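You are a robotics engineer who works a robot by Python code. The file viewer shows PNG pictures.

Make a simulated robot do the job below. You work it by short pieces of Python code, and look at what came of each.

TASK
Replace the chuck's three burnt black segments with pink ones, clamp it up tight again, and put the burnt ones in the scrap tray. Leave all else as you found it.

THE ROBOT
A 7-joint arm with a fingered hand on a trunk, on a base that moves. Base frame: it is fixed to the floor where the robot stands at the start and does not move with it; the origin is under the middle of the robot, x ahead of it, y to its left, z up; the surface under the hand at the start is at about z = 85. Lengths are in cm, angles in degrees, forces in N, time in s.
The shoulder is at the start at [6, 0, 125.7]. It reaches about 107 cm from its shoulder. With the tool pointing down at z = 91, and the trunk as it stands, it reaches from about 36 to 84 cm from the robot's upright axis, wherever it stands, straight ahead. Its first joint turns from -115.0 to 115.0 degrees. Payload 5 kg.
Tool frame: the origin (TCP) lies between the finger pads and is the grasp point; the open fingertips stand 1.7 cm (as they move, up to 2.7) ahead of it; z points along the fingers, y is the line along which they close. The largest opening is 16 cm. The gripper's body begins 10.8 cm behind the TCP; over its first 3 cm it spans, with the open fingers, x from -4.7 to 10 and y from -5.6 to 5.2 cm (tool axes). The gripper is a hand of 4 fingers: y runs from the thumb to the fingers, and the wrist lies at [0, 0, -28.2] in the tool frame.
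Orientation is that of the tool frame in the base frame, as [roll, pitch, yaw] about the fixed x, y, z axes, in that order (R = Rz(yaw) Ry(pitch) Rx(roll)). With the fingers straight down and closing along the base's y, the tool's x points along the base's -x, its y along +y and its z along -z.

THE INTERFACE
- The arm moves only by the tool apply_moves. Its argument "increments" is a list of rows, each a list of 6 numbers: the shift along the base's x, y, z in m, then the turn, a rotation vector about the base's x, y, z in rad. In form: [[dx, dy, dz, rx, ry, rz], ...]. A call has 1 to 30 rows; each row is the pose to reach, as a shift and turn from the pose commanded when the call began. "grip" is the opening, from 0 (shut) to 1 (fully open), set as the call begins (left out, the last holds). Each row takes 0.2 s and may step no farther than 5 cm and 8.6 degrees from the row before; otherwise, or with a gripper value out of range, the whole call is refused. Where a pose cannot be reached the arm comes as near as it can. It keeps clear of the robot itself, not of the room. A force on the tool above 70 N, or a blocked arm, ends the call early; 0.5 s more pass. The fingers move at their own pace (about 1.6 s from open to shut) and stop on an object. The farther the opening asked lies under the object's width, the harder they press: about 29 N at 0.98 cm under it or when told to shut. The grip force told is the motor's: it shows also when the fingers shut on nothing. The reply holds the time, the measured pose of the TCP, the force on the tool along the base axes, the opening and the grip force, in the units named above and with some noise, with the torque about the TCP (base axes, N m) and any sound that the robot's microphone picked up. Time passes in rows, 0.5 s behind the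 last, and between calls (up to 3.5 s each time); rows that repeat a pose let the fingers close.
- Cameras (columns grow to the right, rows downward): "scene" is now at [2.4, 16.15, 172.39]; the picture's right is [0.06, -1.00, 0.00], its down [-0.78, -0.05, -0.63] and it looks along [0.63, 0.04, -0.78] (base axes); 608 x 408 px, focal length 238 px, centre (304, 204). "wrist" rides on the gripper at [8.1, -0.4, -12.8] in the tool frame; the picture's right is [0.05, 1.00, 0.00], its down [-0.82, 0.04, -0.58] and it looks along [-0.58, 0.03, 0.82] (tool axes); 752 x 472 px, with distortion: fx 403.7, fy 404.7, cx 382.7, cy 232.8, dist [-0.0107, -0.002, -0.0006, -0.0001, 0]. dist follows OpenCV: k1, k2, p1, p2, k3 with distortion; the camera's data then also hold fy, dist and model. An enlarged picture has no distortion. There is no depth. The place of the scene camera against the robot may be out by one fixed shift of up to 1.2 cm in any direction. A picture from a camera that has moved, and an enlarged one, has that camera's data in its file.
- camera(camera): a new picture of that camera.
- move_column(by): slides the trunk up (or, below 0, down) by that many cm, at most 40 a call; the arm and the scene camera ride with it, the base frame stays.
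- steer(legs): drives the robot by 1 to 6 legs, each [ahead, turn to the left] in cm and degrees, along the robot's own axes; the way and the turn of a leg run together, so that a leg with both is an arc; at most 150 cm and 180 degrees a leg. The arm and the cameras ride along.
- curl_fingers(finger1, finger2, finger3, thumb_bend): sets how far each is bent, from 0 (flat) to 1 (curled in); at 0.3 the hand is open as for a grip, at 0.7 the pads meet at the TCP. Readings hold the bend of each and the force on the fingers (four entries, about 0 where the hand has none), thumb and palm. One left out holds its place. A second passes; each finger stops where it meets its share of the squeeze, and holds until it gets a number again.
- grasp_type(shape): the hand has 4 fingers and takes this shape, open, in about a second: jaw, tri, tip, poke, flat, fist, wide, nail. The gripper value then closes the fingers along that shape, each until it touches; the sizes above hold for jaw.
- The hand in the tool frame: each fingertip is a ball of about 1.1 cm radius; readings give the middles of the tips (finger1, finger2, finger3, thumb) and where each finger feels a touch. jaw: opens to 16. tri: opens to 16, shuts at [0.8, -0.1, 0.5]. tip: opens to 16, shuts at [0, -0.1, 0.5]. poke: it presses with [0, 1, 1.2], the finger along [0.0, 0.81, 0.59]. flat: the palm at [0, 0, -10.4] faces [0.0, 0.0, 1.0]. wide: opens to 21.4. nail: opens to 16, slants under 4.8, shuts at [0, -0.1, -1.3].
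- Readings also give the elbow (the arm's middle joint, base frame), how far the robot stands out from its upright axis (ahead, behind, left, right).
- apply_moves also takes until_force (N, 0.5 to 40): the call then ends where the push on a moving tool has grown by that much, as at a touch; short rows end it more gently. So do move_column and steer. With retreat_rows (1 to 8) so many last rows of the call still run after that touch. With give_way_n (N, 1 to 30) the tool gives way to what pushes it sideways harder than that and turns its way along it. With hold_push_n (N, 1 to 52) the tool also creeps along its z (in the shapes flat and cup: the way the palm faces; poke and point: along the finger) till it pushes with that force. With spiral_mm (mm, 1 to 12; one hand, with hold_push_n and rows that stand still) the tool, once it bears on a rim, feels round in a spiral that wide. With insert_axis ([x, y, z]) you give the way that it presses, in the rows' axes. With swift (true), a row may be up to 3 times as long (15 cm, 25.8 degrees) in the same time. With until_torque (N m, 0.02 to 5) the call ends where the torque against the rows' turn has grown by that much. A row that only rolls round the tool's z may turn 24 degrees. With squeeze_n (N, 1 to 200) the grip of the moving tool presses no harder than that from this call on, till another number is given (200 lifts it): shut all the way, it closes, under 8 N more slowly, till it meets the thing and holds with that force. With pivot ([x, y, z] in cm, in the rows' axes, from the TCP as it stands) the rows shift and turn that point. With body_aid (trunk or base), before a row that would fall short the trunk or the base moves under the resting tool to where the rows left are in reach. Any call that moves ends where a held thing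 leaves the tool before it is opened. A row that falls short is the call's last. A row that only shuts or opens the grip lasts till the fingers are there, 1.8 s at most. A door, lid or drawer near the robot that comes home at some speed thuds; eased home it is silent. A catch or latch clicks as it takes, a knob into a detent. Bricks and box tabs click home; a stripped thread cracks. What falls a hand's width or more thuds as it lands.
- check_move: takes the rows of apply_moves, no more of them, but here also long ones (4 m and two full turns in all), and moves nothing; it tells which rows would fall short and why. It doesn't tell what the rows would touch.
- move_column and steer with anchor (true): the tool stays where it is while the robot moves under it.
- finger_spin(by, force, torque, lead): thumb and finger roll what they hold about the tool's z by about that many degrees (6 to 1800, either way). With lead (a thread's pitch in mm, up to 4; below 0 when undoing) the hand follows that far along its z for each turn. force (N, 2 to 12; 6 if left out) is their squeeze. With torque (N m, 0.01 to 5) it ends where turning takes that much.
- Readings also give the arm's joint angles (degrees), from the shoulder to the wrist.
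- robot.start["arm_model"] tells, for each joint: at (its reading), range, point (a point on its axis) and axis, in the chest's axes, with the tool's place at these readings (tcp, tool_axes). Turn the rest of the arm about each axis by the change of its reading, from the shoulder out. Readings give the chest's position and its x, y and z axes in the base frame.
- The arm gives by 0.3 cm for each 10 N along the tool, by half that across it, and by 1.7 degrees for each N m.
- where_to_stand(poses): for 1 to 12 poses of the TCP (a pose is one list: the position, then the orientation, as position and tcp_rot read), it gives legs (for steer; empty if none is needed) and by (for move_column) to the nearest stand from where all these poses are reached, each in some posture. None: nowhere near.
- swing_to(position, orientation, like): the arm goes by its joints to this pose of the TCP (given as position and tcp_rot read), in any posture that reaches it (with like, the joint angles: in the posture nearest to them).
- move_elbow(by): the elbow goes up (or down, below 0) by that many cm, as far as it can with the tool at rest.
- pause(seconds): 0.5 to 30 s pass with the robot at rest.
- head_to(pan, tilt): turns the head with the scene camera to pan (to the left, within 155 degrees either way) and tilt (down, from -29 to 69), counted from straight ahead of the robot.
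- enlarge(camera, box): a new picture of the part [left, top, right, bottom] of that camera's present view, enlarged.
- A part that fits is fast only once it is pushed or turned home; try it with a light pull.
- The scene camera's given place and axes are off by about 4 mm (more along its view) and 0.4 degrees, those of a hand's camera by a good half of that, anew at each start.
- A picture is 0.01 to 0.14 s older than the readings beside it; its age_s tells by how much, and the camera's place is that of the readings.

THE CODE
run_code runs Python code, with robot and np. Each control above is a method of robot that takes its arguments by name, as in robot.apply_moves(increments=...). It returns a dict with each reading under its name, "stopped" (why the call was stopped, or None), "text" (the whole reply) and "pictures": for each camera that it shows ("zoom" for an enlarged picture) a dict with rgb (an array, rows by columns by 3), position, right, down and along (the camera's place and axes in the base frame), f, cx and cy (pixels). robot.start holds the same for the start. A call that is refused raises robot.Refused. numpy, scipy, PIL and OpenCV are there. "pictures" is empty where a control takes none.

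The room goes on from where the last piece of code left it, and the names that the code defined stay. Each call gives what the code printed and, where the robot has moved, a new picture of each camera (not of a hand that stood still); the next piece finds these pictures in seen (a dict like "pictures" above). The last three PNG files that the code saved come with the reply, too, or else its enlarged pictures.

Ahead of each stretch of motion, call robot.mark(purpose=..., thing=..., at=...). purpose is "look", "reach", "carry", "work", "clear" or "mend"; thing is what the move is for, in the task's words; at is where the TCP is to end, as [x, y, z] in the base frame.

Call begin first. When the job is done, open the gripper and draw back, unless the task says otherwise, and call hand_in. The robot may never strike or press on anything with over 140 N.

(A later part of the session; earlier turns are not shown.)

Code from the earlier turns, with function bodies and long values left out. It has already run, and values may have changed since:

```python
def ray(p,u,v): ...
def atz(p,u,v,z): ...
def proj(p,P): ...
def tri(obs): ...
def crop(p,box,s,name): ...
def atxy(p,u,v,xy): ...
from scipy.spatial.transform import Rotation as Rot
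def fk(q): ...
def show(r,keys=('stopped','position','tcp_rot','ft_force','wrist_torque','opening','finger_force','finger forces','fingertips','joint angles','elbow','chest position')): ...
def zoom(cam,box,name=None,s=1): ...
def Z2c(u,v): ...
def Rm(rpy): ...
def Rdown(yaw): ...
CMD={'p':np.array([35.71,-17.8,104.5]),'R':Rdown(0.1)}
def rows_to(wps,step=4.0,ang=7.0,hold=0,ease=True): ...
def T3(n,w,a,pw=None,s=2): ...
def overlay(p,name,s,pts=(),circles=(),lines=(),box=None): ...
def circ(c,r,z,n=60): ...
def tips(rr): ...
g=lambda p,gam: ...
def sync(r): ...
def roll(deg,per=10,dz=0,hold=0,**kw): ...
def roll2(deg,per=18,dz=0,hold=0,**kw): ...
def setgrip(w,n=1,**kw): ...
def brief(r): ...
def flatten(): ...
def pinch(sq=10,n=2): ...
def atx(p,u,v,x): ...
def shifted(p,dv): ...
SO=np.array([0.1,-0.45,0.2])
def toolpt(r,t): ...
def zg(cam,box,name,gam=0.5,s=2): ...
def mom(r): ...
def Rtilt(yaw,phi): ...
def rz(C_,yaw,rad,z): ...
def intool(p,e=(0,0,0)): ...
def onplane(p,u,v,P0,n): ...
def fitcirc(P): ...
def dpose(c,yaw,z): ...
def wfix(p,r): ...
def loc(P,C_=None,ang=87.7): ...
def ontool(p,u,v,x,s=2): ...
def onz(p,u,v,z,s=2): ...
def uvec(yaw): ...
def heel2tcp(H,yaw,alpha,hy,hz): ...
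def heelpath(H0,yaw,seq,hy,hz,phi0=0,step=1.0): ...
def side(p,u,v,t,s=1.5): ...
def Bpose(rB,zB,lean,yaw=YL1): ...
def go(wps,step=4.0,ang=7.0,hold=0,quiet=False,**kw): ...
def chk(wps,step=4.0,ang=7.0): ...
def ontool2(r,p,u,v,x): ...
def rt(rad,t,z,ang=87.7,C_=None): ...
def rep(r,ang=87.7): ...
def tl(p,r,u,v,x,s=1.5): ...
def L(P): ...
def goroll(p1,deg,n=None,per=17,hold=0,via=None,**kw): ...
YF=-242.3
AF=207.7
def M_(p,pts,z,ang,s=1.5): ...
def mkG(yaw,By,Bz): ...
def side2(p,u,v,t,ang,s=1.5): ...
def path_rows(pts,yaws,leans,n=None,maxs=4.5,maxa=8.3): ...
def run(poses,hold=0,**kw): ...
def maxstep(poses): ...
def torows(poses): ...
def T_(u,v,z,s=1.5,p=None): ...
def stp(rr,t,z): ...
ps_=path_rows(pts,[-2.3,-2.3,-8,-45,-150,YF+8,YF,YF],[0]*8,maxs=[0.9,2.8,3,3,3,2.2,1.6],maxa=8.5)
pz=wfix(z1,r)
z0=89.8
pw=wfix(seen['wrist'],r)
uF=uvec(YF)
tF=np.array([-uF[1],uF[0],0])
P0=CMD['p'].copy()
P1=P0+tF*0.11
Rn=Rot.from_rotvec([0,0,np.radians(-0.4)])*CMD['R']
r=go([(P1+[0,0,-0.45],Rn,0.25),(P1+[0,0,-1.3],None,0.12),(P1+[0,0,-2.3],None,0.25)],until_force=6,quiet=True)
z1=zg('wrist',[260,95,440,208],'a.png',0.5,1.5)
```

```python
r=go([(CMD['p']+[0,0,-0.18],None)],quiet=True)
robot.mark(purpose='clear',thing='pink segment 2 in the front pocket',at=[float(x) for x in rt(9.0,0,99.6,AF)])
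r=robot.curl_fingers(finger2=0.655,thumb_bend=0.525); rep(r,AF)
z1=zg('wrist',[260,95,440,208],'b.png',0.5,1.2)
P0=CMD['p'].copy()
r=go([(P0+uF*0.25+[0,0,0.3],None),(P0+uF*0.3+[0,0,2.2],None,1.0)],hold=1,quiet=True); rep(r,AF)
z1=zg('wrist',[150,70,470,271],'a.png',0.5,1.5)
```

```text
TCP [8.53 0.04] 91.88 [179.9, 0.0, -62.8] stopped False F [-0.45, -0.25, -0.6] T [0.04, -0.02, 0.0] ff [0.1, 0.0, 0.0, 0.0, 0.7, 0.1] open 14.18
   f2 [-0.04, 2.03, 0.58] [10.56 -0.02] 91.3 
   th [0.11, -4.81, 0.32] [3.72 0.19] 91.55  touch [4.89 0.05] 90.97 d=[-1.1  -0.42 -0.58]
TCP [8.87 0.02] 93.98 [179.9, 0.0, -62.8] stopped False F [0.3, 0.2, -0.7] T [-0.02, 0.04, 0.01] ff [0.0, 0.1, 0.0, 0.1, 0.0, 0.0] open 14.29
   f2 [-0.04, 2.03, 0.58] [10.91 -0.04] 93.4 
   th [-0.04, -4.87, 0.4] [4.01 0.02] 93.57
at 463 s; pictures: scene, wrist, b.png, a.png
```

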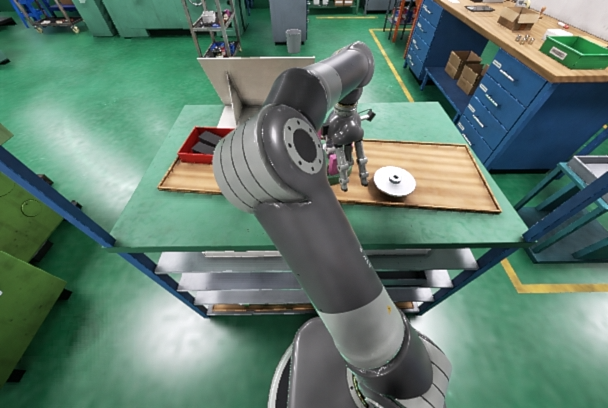

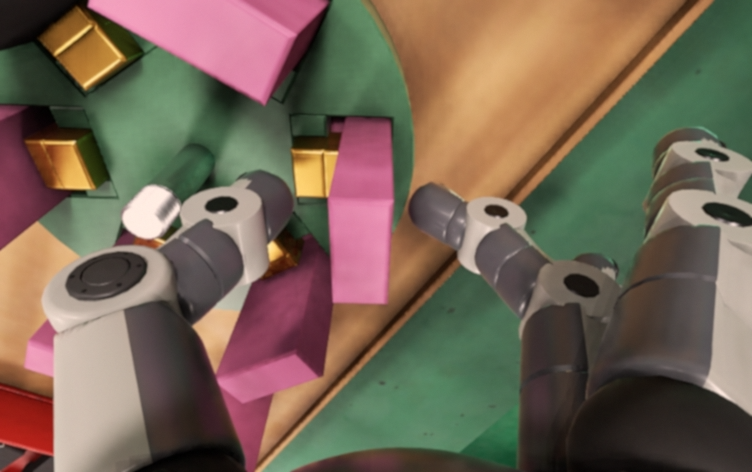

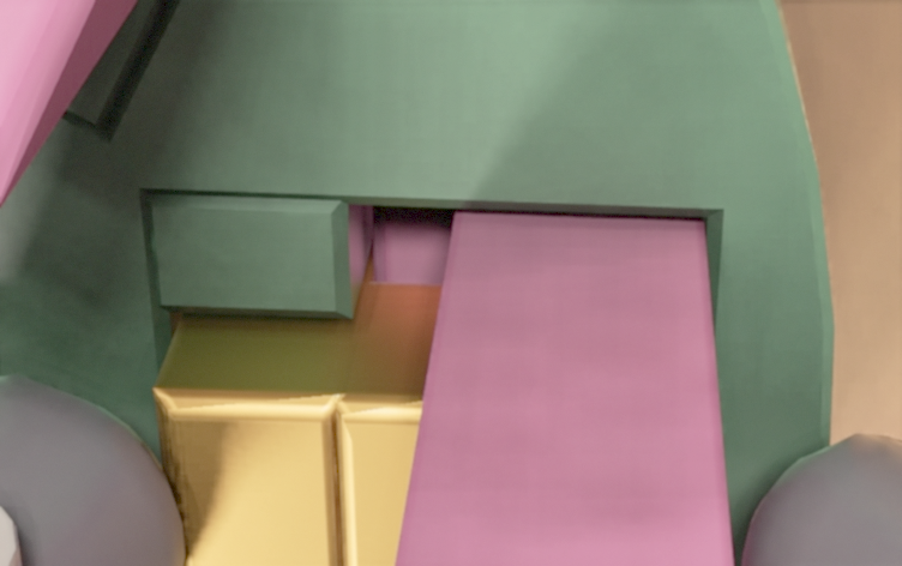

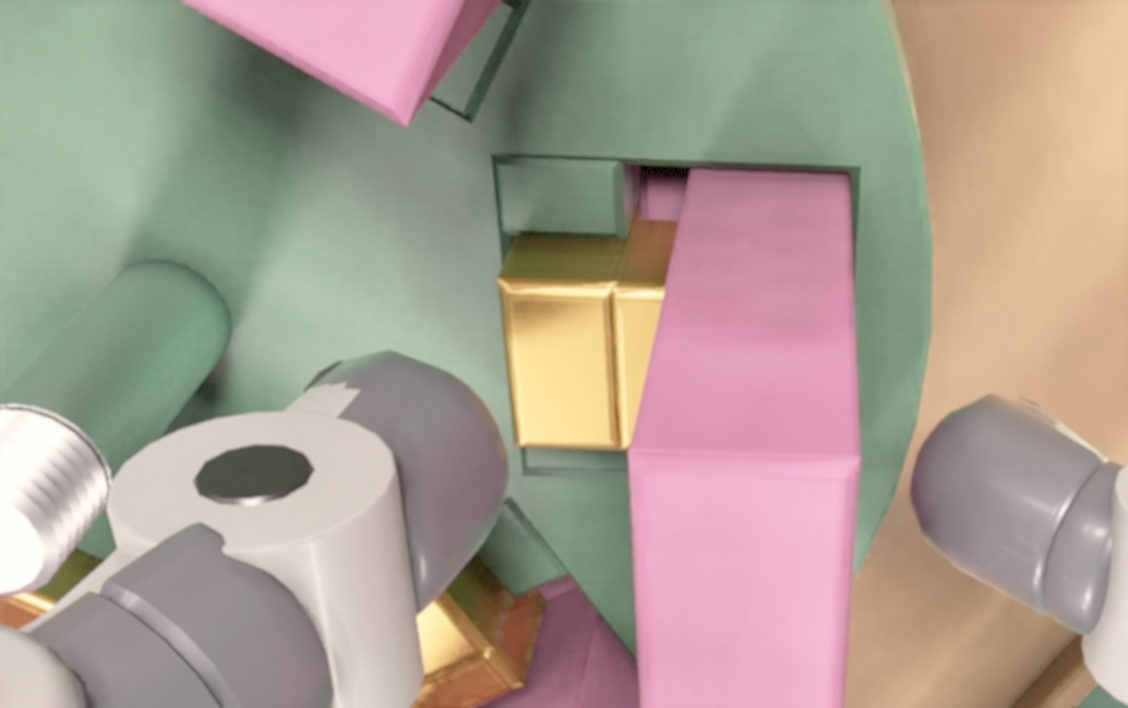

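```python
pz=wfix(z1,r)
t0=M_(pz,[(491,155),(861,167)],89.8,AF);print(t0);t0=t0[0][1]-2.29
print('dog top',side2(pz,498,279,t0+1.16,AF),'seg top',side2(pz,628,450,t0+2.19,AF),'width at 96.65',M_(pz,[(628,450),(861,456)],96.65,AF))
YB=-122.3;AB=327.7
hv=rt(8.1,0,99.3,AB)
robot.mark(purpose='reach',thing='burnt black segment (back)',at=[float(x) for x in rt(8.1,0,93.3,AB)])
P0=CMD['p'].copy()
pts=[P0,P0+[0,0,4.3],P0+[1.5,-0.3,5.7],[68,7.5,99.7],hv]
ps_=path_rows(pts,[YF-0.4,YF,YF+14,-180,YB],[0]*5,maxs=[2.2,2,3,3],maxa=8.5);print(len(ps_),maxstep(ps_))
r=run(ps_,hold=1,grip=5.0/16); rep(r,AB); print(r['joint angles'],r['elbow'])
z1=zg('wrist',[150,40,470,241],'a.png',0.5,1.5)
z2=zg('scene',[290,120,370,185],'b.png',0.6,1.5)
```

```text
[(4.87, 2.06), (9.37, 2.11)]
dog top (5.05, 90.88) seg top (7.25, 96.53) width at 96.65 [(7.27, 2.03), (9.2, 2.06)]
17 (np.float64(2.4980756432576072), np.float64(8.036096256684523))
TCP [ 8.14 -0.08] 99.48 [-180.0, 0.2, 57.9] stopped False F [0.7, 0.0, -0.5] T [0.01, 0.02, -0.01] ff [0.0, 0.1, 0.0, 0.1, 0.1, 0.0] open 4.98
   f2 [-0.03, 3.54, 0.58] [11.68 -0.1 ] 98.9 
   th [-0.02, -3.79, 0.4] [ 4.35 -0.12] 99.08 
[-19.4, 47.6, -32.8, 43.5, -14.6, 114.8, -8.3] [35.93, 8.2, 121.56]
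at 466 s; pictures: scene, wrist, a.png, b.png
```

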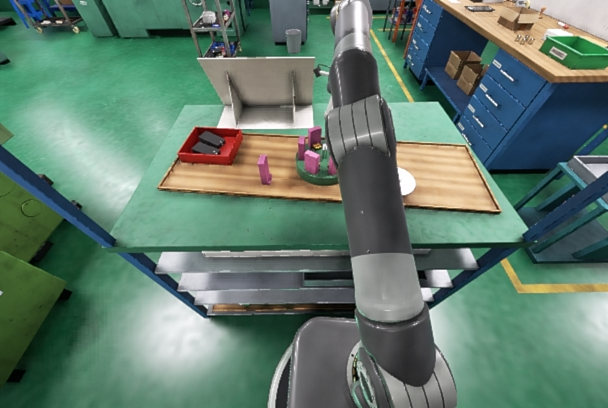

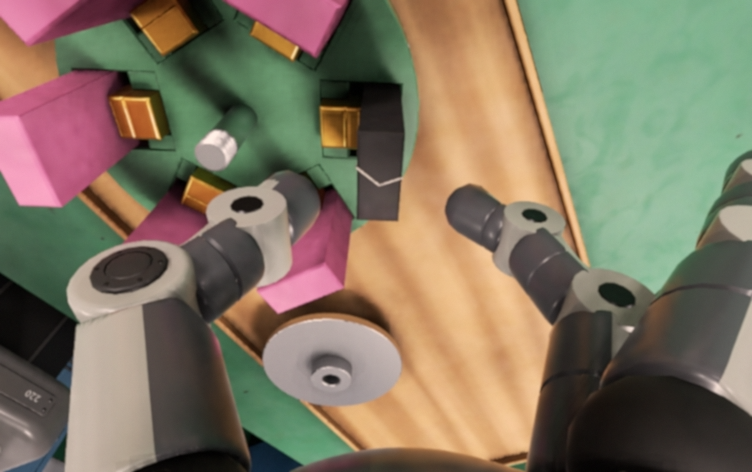

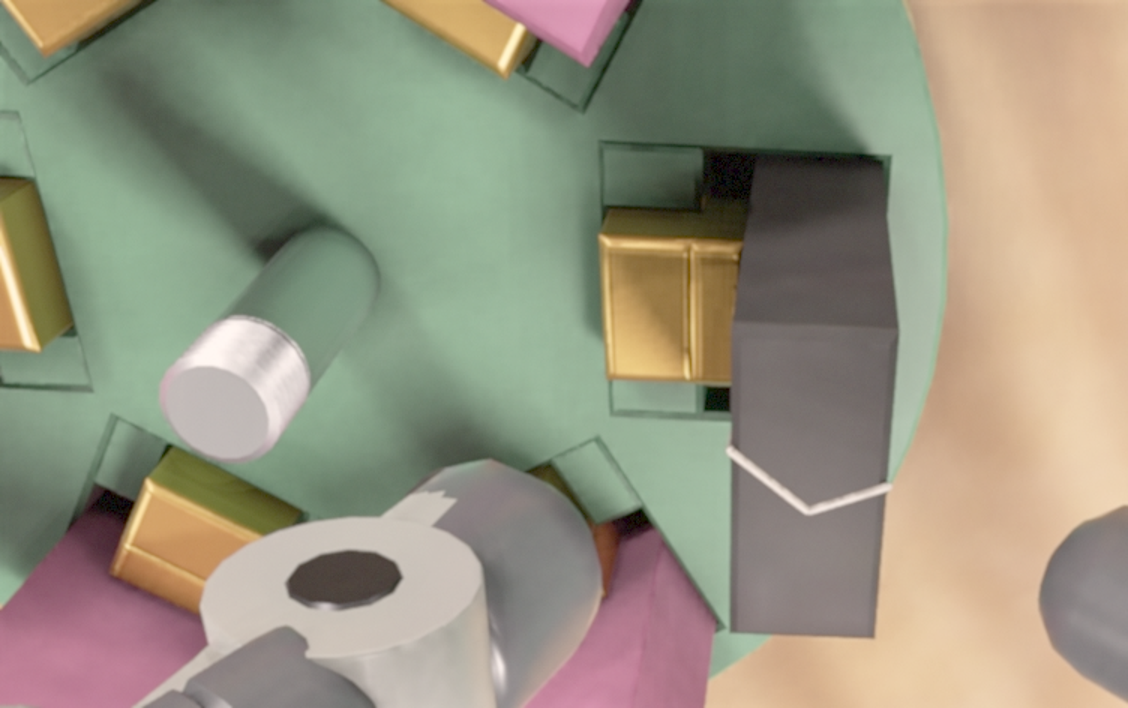

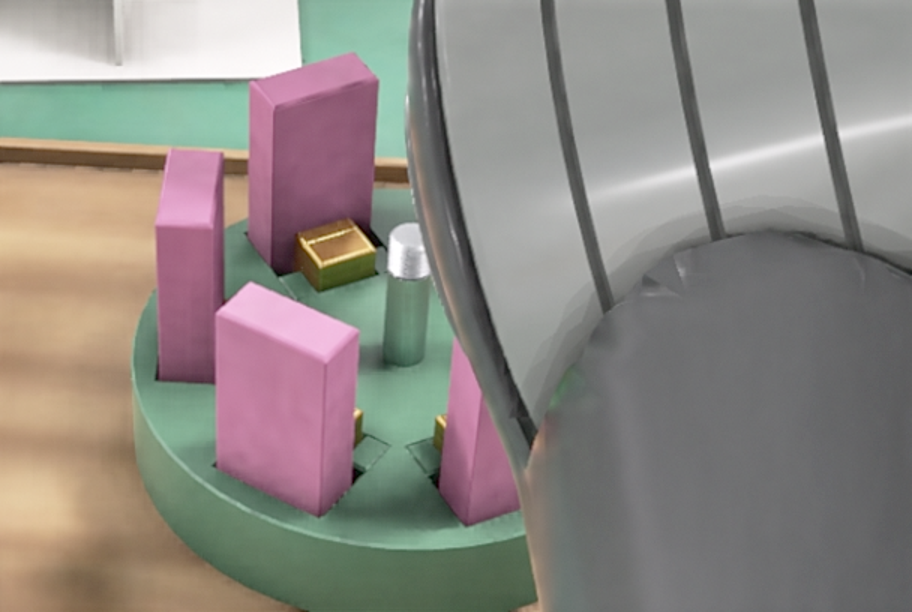

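```python
pz=wfix(z1,r)
print('pocket',M_(pz,[(597,140),(892,155),(610,416)],89.8,AB))
print('dog',M_(pz,[(598,235),(607,380)],91.05,AB))
print('seg top',M_(pz,[(733,320),(899,326),(874,637),(731,632)],96.7,AB))
print('stud',M_(pz,[(215,414)],95.3,AB))
```

```text
pocket [(4.35, 1.97), (8.86, 1.99), (4.4, -2.61)]
dog [(4.49, 0.93), (4.54, -1.39)]
seg top [(6.78, 1.93), (8.66, 1.96), (8.7, -2.3), (6.83, -2.32)]
stud [(0.07, -0.24)]
at 466 s; pictures: none, as the robot has not moved
```

```python
r=go([(rt(7.97,-0.08,96,AB),None,1.7),(rt(7.97,-0.08,93.15,AB),None,1.0)],hold=1,quiet=True); rep(r,AB)
r=setgrip(0,n=2,squeeze_n=22); r=robot.pause(seconds=0.5); rep(r,AB)
z1=zg('wrist',[260,80,470,212],'b.png',0.5,1.2)
assert r['finger forces'][1]>12
G=mkG(YB,-2.07,5.85)
robot.mark(purpose='carry',thing='burnt black segment (back) out of its pocket',at=[float(x) for x in G(1.0,2.2,-8)[0]])
r=go([G(0,1.6,0,0.4),G(0.02,2.0,-3),G(0.1,2.2,-8)],ang=1.3,hold=1,until_force=9,quiet=True); rep(r,AB)
z1=zg('wrist',[260,70,470,202],'a.png',0.5,1.5)
```

```text
TCP [ 8.01 -0.09] 93.15 [-179.9, 0.2, 57.8] stopped False F [-1.1, -0.5, 0.5] T [0.01, 0.0, 0.0] ff [0.0, 0.0, 0.0, 0.0, 0.0, 0.1] open 4.98
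   f2 [-0.03, 3.54, 0.58] [11.55 -0.12] 92.56 
   th [-0.02, -3.79, 0.4] [ 4.22 -0.12] 92.76 
TCP [ 7.98 -0.12] 93.16 [-180.0, 0.2, 57.8] stopped False F [0.45, -0.3, 0.39] T [-0.02, -0.06, 0.03] ff [0.1, 19.2, 0.0, 0.0, 18.9, 0.1] open 1.59
   f2 [-0.01, 1.72, 0.68] [ 9.7  -0.13] 92.48  touch [ 8.95 -0.18] 92.60 d=[-0.66  0.36  0.12]
   th [0.0, -2.04, 0.39] [ 5.94 -0.12] 92.77  touch [ 7.01 -0.07] 92.88 d=[ 0.93 -0.53  0.11]
TCP [ 7.27 -0.02] 95.73 [172.0, -0.1, 57.6] stopped False F [1.8, -1.9, -2.3] T [-0.1, -0.13, -0.02] ff [0.0, 20.8, 0.0, 0.0, 18.3, 0.0] open 1.59
   f2 [-0.01, 1.72, 0.68] [ 9.07 -0.03] 95.3  touch [8.37 0.06] 95.24 d=[-0.54  0.45 -0.06]
   th [0.0, -2.04, 0.39] [ 5.31 -0.01] 95.06  touch [ 6.34 -0.03] 95.33 d=[ 0.86 -0.57  0.27]
at 475 s; pictures: scene, wrist, b.png, a.png
```

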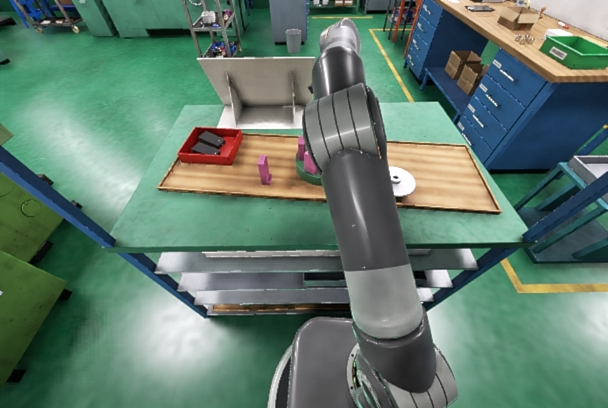

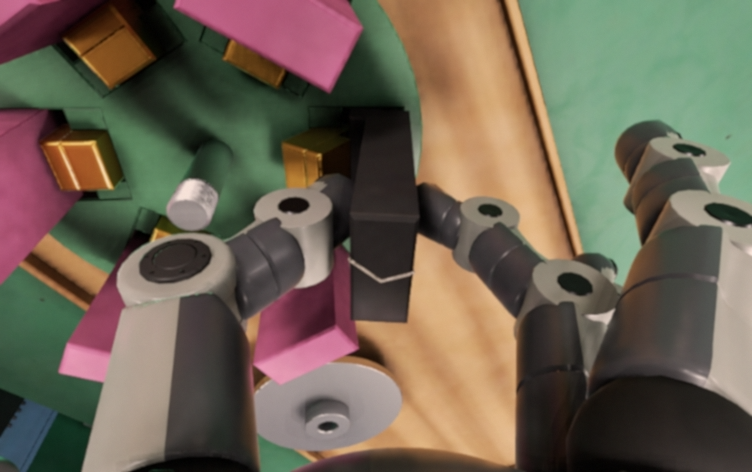

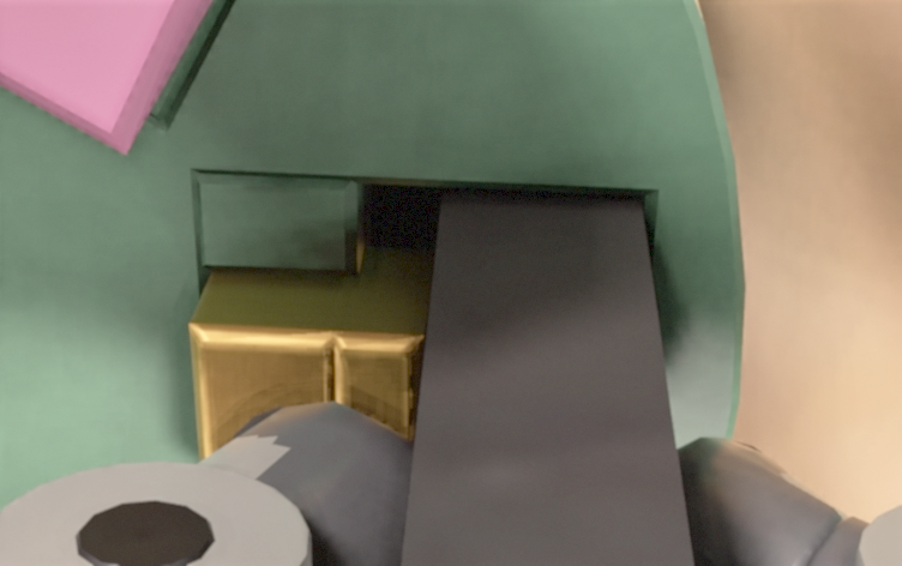

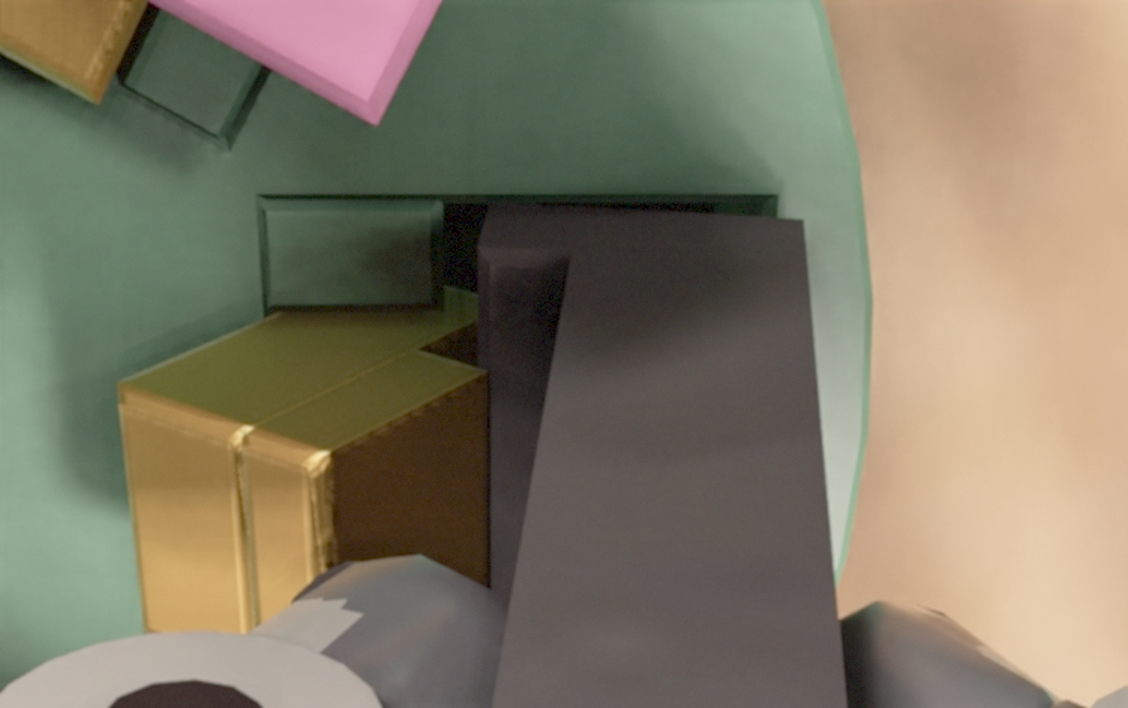

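```python
pz=wfix(z1,r)
pk=M_(pz,[(257,194),(779,194)],89.82,AB);print(pk)
t0=pk[0][1]-2.29
print({n:side2(pz,u,v,t0+1.16,AB) for n,(u,v) in dict(ti=(119,380),nt=(328,452),N=(485,372),L=(420,348)).items()})
for w in (2.1,2.2): print({n:side2(pz,u,v,t0+w,AB) for n,(u,v) in dict(B=(488,206),T=(478,246),heel=(803,220)).items()})
```

```text
[(4.42, 2.0), (8.92, 2.02)]
{'ti': (3.26, 91.08), 'nt': (4.93, 92.54), 'N': (6.27, 90.96), 'L': (5.75, 90.42)}
{'B': (6.4, 89.53), 'T': (6.24, 90.55), 'heel': (9.14, 89.87)}
{'B': (6.37, 89.83), 'T': (6.22, 90.84), 'heel': (9.07, 90.17)}
at 475 s; pictures: none, as the robot has not moved
```

```python
r=go([G(0.45,2.25,-8,0.12),G(0.85,2.28,-8,0.12)],ang=1.0,hold=1,until_force=6,quiet=True); rep(r,AB)
z1=zg('wrist',[240,70,450,202],'a.png',0.5,1.5)
zt=zg('scene',[172,120,252,174],'b.png',0.7,1.5); zts=shifted(zt,SO)
```

```text
TCP [ 7.97 -0.03] 95.71 [172.3, -0.2, 57.5] stopped False F [-0.3, 0.3, -1.9] T [-0.01, -0.07, -0.01] ff [0.0, 19.4, 0.0, 0.0, 19.4, 0.0] open 1.59
   f2 [-0.01, 1.72, 0.68] [ 9.76 -0.04] 95.27  touch [9.05 0.02] 95.27 d=[-0.57  0.44  0.  ]
   th [0.0, -2.04, 0.39] [ 6.   -0.02] 95.05  touch [ 7.01 -0.04] 95.16 d=[ 0.84 -0.56  0.11]
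at 478 s; pictures: scene, wrist, a.png, b.png
```

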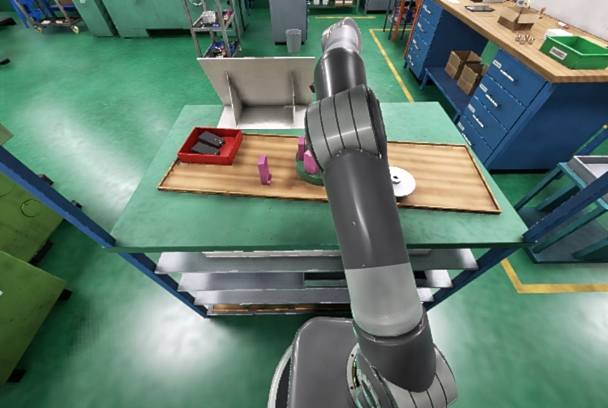

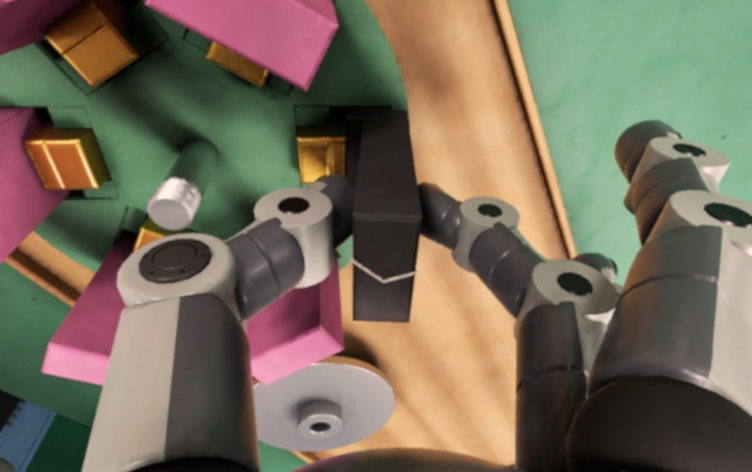

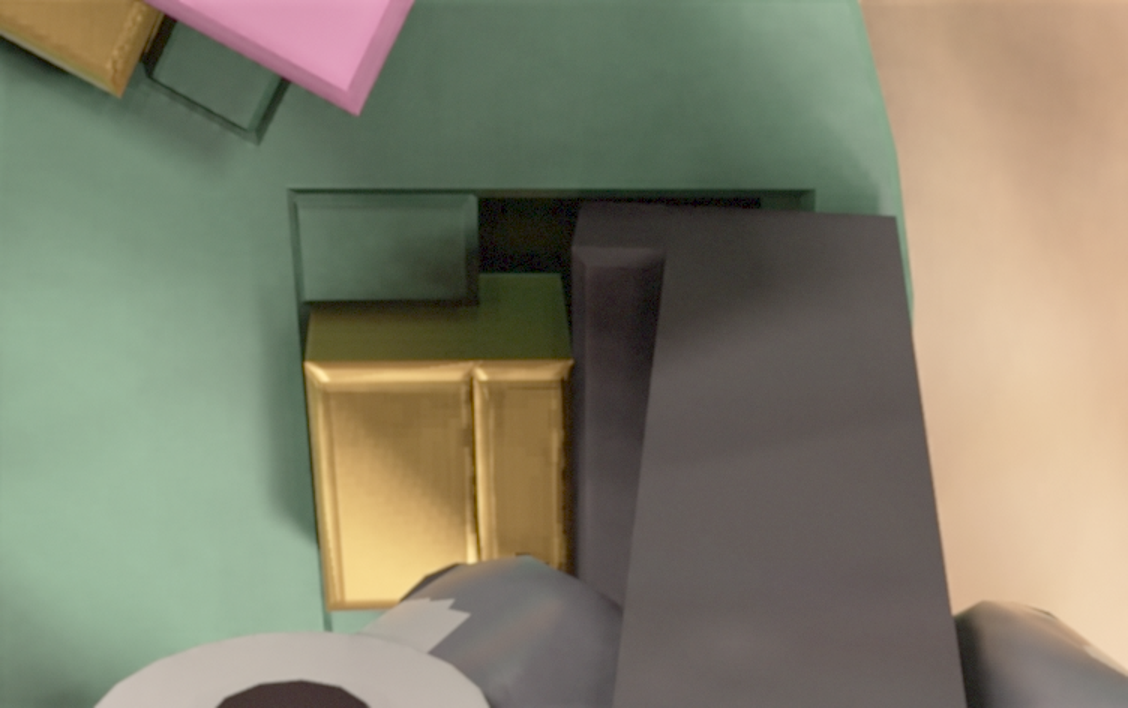

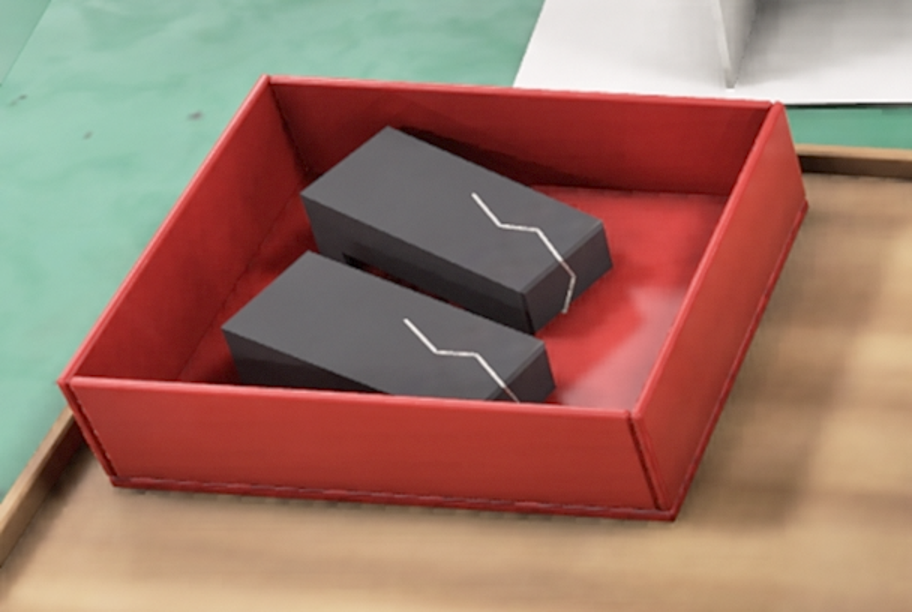

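```python
print('seg2',[atz(zts,u/1.5,v/1.5,z) for u,v,z in [(301,193,88.85),(390,127,88.85),(603,221,88.1),(525,290,88.1),(611,266,86.2)]])
print('seg1',[atz(zts,u/1.5,v/1.5,z) for u,v,z in [(544,342,88.1),(555,386,86.2),(500,400,88.1)]])
print('tray',[atz(zts,u/1.5,v/1.5,90.1) for u,v in [(632,414),(776,104),(60,380),(266,76)]])
```

```text
seg2 [array([78.53, 61.58, 88.85]), array([82.52, 59.74, 88.85]), array([78.59, 51.23, 88.1 ]), array([74.67, 52.84, 88.1 ]), array([78.59, 51.44, 86.2 ])]
seg1 [array([72.  , 51.43, 88.1 ]), array([72.06, 51.6 , 86.2 ]), array([69.02, 52.02, 88.1 ])]
tray [array([66.26, 46.45, 90.1 ]), array([82.87, 45.73, 90.1 ]), array([66.81, 64.84, 90.1 ]), array([83.49, 64.1 , 90.1 ])]
at 478 s; pictures: none, as the robot has not moved
```

```python
P0=CMD['p'].copy()
pts=[P0,P0+uvec(YB)*0.9+[0,0,1.6],[75.0,8.8,103.3],[75,18,103.8],[76.3,32,101.8],[78.3,44.5,98.3],[78.75,48.65,96.6],[78.75,48.65,93.2]]
ps_=path_rows(pts,[YB,YB,YB,-116,-104,-94,-92.5,-92.5],[-8,-8,-12,-17,-30,-42,-44,-44],maxs=[1.0,2.6,3.6,4.2,4,2.5,1.6],maxa=8.4);print(len(ps_),maxstep(ps_))
print(robot.check_move(increments=torows(ps_))['text'])
for p,R in ps_[2:9]+ps_[-7:]: print(p,np.round(p+R.apply([0,-2.07,5.85]),1))
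```

```text
18 (np.float64(4.190766574779122), np.float64(5.04364692507515))
every row is in reach
fingertips at the last pose, as now bent (base frame): [[85.9, 51.4, 99.5], [80.4, 48.6, 94.0], [85.8, 45.4, 99.5], [77.6, 48.7, 91.6]]
[ 75.18   7.94 100.12] [74.3  8.5 94. ]
[ 75.02   8.53 102.91] [74.3  9.  96.8]
[ 75.    10.01 103.5 ] [74.4 10.4 97.3]
[ 75.    13.76 103.72] [74.6 14.  97.5]
[ 75.    17.95 103.8 ] [74.8 18.1 97.6]
[ 75.16  21.83 103.56] [75.3 21.8 97.4]
[ 75.56  25.91 102.96] [76.1 25.7 96.8]
[ 77.2   37.86 100.39] [78.9 37.6 94.4]
[77.86 41.61 99.27] [79.9 41.4 93.4]
[78.32 44.7  98.23] [80.7 44.5 92.5]
[78.64 47.56 97.37] [81.1 47.4 91.7]
[78.75 48.65 96.36] [81.3 48.5 90.7]
[78.75 48.65 94.95] [81.3 48.5 89.3]
[78.75 48.65 93.2 ] [81.3 48.5 87.6]
at 478 s; pictures: scene, wrist
```

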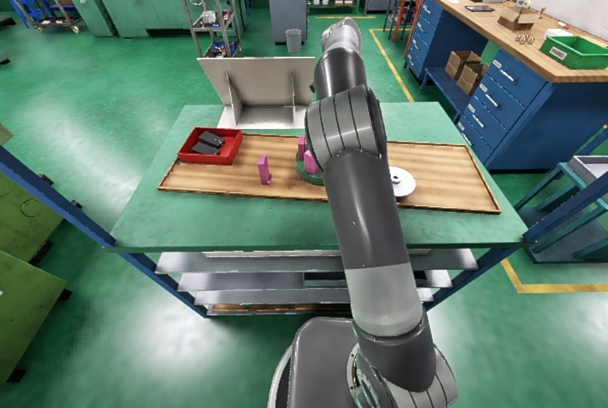

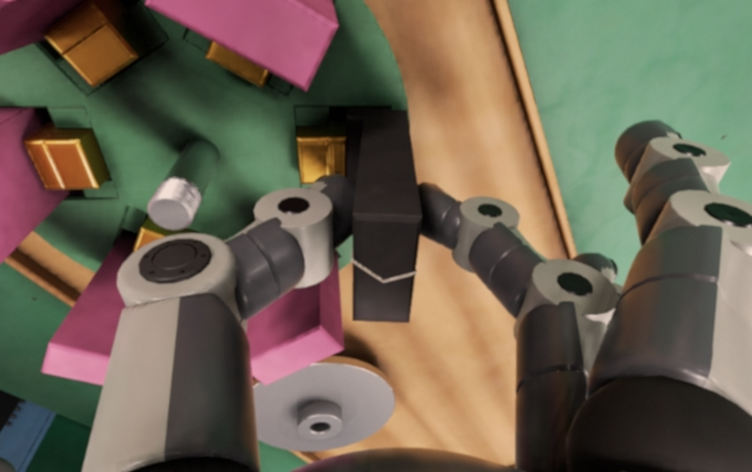

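```python
pts=[P0,P0+uvec(YB)*0.9+[0,0,1.6],[75.0,8.6,103.6],[75,18,104.3],[76.3,32,102],[78.3,44.5,98.5],[78.75,48.65,96.7]]
ps_=path_rows(pts,[YB,YB,YB,-116,-104,-94,-92.5],[-8,-8,-12,-17,-30,-42,-44],maxs=[1.0,2.4,3.4,4.2,4,2.2],maxa=8.4)
robot.mark(purpose='carry',thing='burnt black segment (back) to the scrap tray',at=[78.75,48.65,91.9])
r=run(ps_,hold=1); brief(r)
z1=zg('wrist',[100,20,600,334],'a.png',0.6,1.5)
zt=zg('scene',[172,110,262,170],'b.png',0.7,1.5); zts=shifted(zt,SO)
```

```text
{'stopped': None, 'position': [78.75, 48.63, 96.71], 'tcp_rot': [135.9, 0.2, 87.7], 'ft_force': [0.7, 0.2, -1.8], 'wrist_torque': [0.0, 0.02, -0.02], 'opening': 1.58, 'finger forces': [0.0, 19.1, 0.0, 0.0, 20.3, 0.1], 'bend': [0.27, 0.67, 0.27, 0.66], 'touch': [None, [0.02, 1.04, 0.62], None, [-0.02, -0.98, 0.41]]} j7 29.4 []
at 482 s; pictures: scene, wrist, a.png, b.png
```

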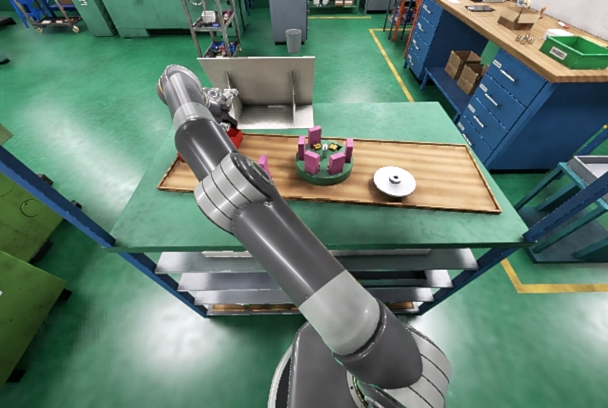

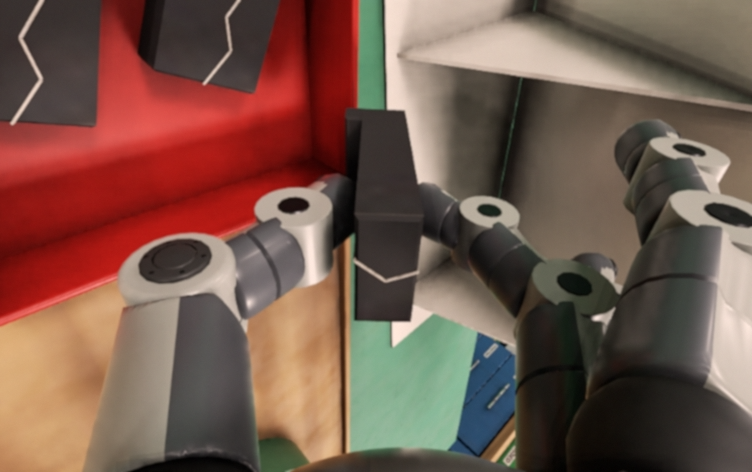

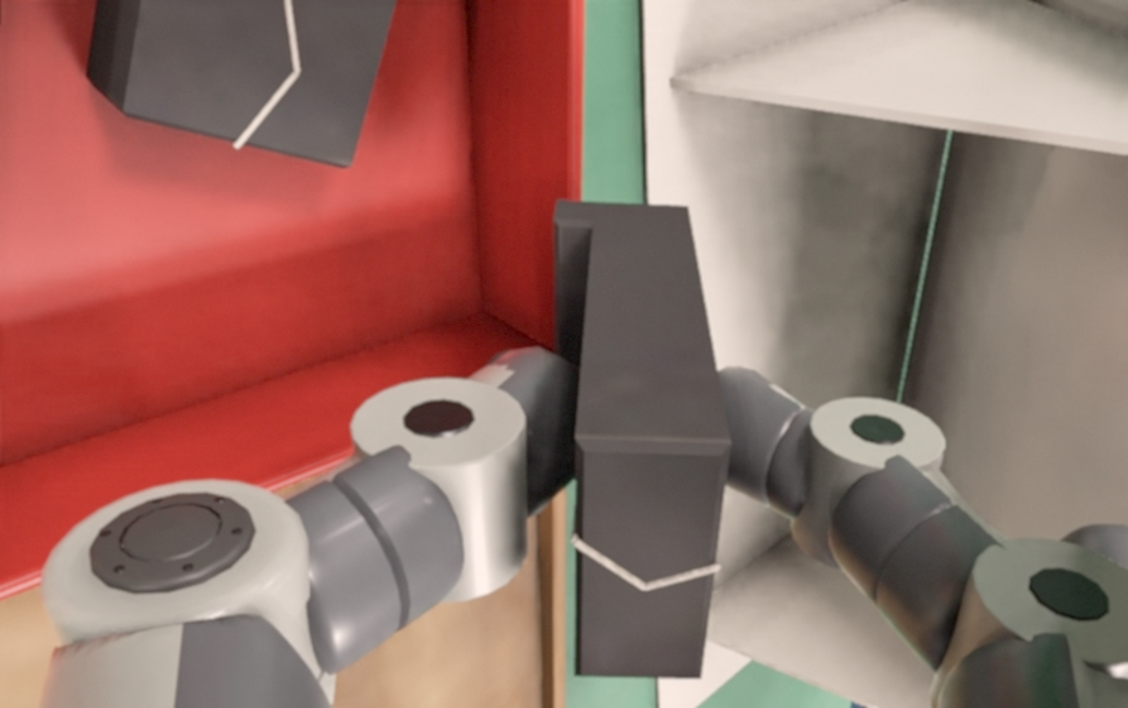

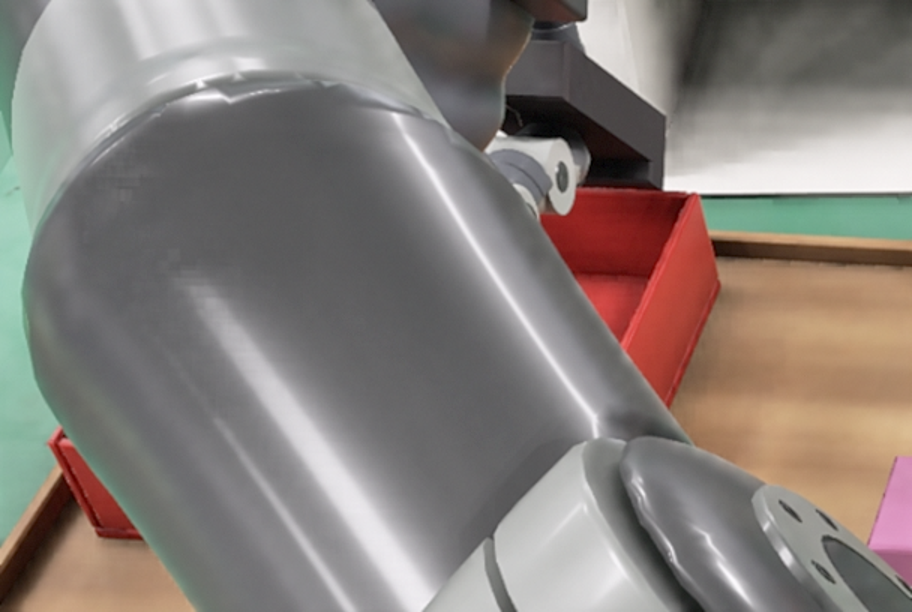

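```python
pz=wfix(z1,r)
print('floor corner',atz(pz,481/1.5,315/1.5,86.15),'floor edge',atz(pz,2/1.5,465/1.5,86.15),'rim',atz(pz,2/1.5,585/1.5,90.1),atz(pz,340/1.5,452/1.5,90.1),'far rim',atz(pz,570/1.5,100/1.5,90.1))
print('seg2 corner',atz(pz,348/1.5,166/1.5,88.1))
pw=wfix(seen['wrist'],r);print('seg1 corner',atz(pw,95,126,88.1))
print('held',[np.array(r['position'])+Rm(r['tcp_rot']).apply(v) for v in ([2.1,-1.9,5.7],[-2.2,-1.9,5.7],[-2.2,1.0,5.7],[2.1,-1,-3.6])],tl(z1,r,556,202,2.1),tl(z1,r,688,208,2.1))
```

```text
floor corner [82.72 45.38 86.15] floor edge [70.86 45.97 86.15] rim [69.83 46.06 90.1 ] [76.2  45.84 90.1 ] far rim [82.8  51.92 90.1 ]
seg2 corner [78.48 50.91 88.1 ]
seg1 corner [71.98 51.07 88.1 ]
held [array([81.43, 50.6 , 91.29]), array([81.26, 46.31, 91.3 ]), array([83.34, 46.23, 93.32]), array([75.61, 50.86, 98.59])] [ 2.1  -1.9   4.95] [2.1  0.75 4.99]
at 482 s; pictures: none, as the robot has not moved
```

```python
r=go([([77.2,48.45,96.0],None,1.0),([77.2,48.45,93.0],None,1.0)],quiet=True)
r=go([([77.2,48.45,90.9],None,0.5)],until_force=2.5,quiet=True); brief(r)
z1=zg('wrist',[100,20,600,334],'a.png',0.6,1.3)
```

```text
{'stopped': "stopped in row 5: the force on the tool changed by as much as was asked; the commanded pose now lies on the row's line, as far along as the tool got", 'position': [77.25, 48.41, 91.7], 'tcp_rot': [136.0, 0.1, 87.6], 'ft_force': [-0.1, 0.2, 0.0], 'wrist_torque': [-0.03, -0.01, 0.02], 'opening': 1.59, 'finger forces': [0.0, 20.2, 0.0, 0.1, 20.7, 0.0], 'bend': [0.27, 0.67, 0.27, 0.66], 'touch': [None, [0.0, 1.04, 0.62], None, [0.0, -0.98, 0.45]]} j7 35.6 []
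at 485 s; pictures: scene, wrist, a.png
```

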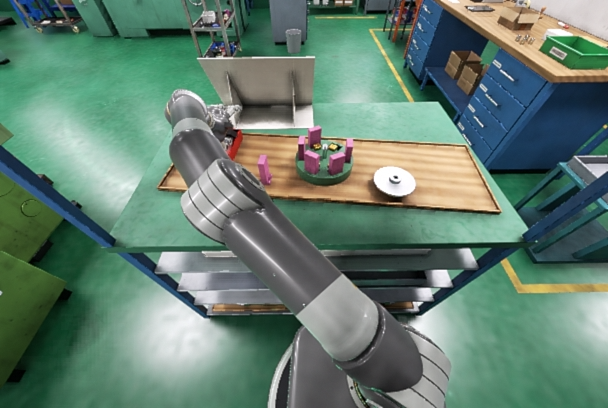

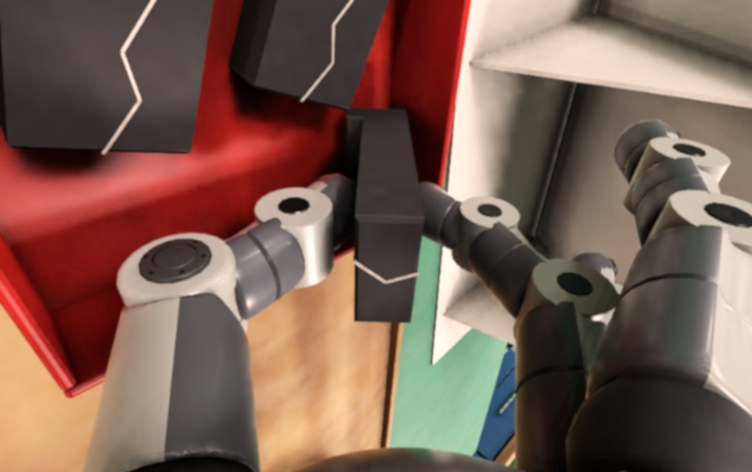

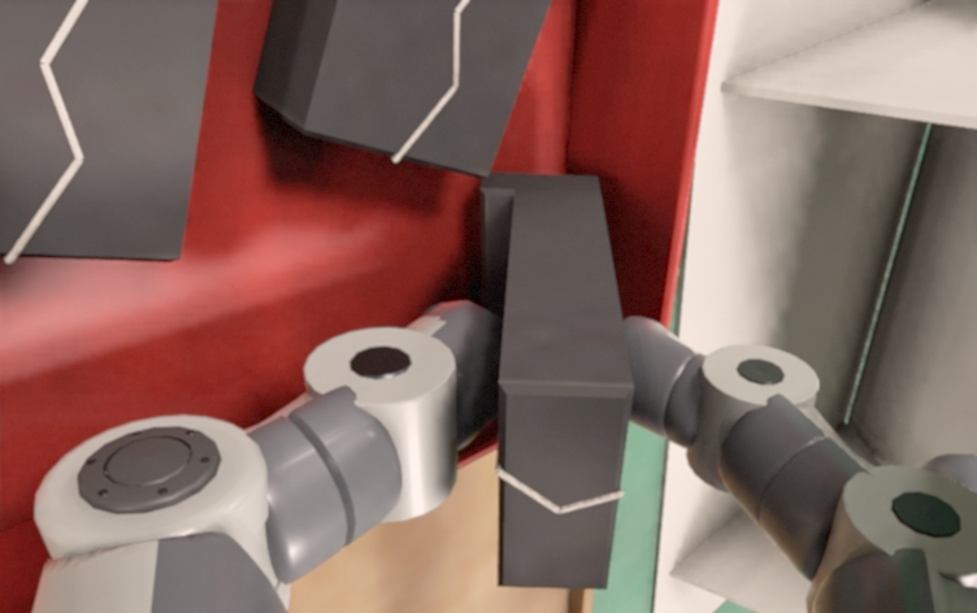

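```python
robot.mark(purpose='clear',thing='burnt black segment in the scrap tray',at=[70.2,48.7,98])
CMD['p']=np.array([77.22,48.43,91.7]);CMD['R']=Rtilt(-92.45,-44)
r=setgrip(5.8,n=3); brief(r)
d=uvec(-92.5);P0=CMD['p'].copy()
r=go([(P0-d*3.5+[0,0,1.7],None,1.0),(P0-d*7.0+[0,0,6.4],Rtilt(-93,-40),3)],quiet=True); brief(r)
hv=rt(7.8,-0.1,96.6,AB)
robot.mark(purpose='reach',thing='brass dog of the back pocket',at=[float(x) for x in rt(7.5,-0.05,90.7,AB)])
pts=[CMD['p'],[71,38,101.5],[73,20,100.8],hv+[0,0.5,3.0],hv]
ps_=path_rows(pts,[-93,-100,-115,YB,YB],[-40,-28,-8,0,5],maxs=[4,4.3,3.5,1.6],maxa=8.4);print(len(ps_),maxstep(ps_))
r=run(ps_); rep(r,AB)
r=robot.curl_fingers(finger2=0.73,thumb_bend=0.545)
r=robot.pause(seconds=0.8); rep(r,AB)
zt=zg('scene',[172,120,252,174],'b.png',0.7,1.2)
z1=zg('wrist',[150,70,450,258],'a.png',0.5,1.5)
```

```text
{'stopped': None, 'position': [77.23, 48.41, 91.74], 'tcp_rot': [136.0, 0.1, 87.6], 'mean force': [-0.48, -0.12, -0.81], 'ft_force': [-0.8, -0.1, -1.4], 'wrist_torque': [0.02, -0.03, 0.0], 'opening': 5.69, 'finger forces': [0.0, 0.0, 0.1, 0.1, 0.7, 0.0], 'bend': [0.02, 0.56, 0.02, 0.56], 'touch': [None, None, None, [0.01, -3.58, -2.28]]} j7 35.6 []
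{'stopped': None, 'position': [70.16, 48.68, 98.22], 'tcp_rot': [140.3, -0.1, 87.1], 'ft_force': [0.2, 0.7, -0.8], 'wrist_torque': [0.02, 0.01, 0.02], 'opening': 5.84, 'finger forces': [0.0, 0.1, 0.0, 0.1, 0.1, 0.0], 'bend': [0.02, 0.56, 0.02, 0.55]} j7 32.0 []
13 (np.float64(4.184652448122674), np.float64(5.56355947480231))
TCP [ 7.72 -0.12] 96.68 [-175.1, -0.1, 57.9] stopped False F [0.2, -0.2, 0.8] T [0.03, -0.03, -0.02] ff [0.0, 0.0, 0.0, 0.0, 0.0, 0.0] open 5.81
   f2 [0.03, 3.95, 0.61] [11.6  -0.08] 95.73 
   th [0.0, -4.16, 0.39] [ 3.54 -0.14] 96.65 
TCP [ 7.74 -0.12] 96.65 [-175.1, -0.1, 57.9] stopped False F [0.14, 0.05, 0.13] T [0.01, 0.02, -0.02] ff [0.0, 0.1, 0.0, 0.0, 0.0, 0.1] open 15.77
   f2 [-0.03, 0.44, 0.26] [ 8.16 -0.15] 96.35 
   th [0.04, -4.46, 0.37] [ 3.27 -0.1 ] 96.66
at 495 s; pictures: scene, wrist, b.png, a.png
```

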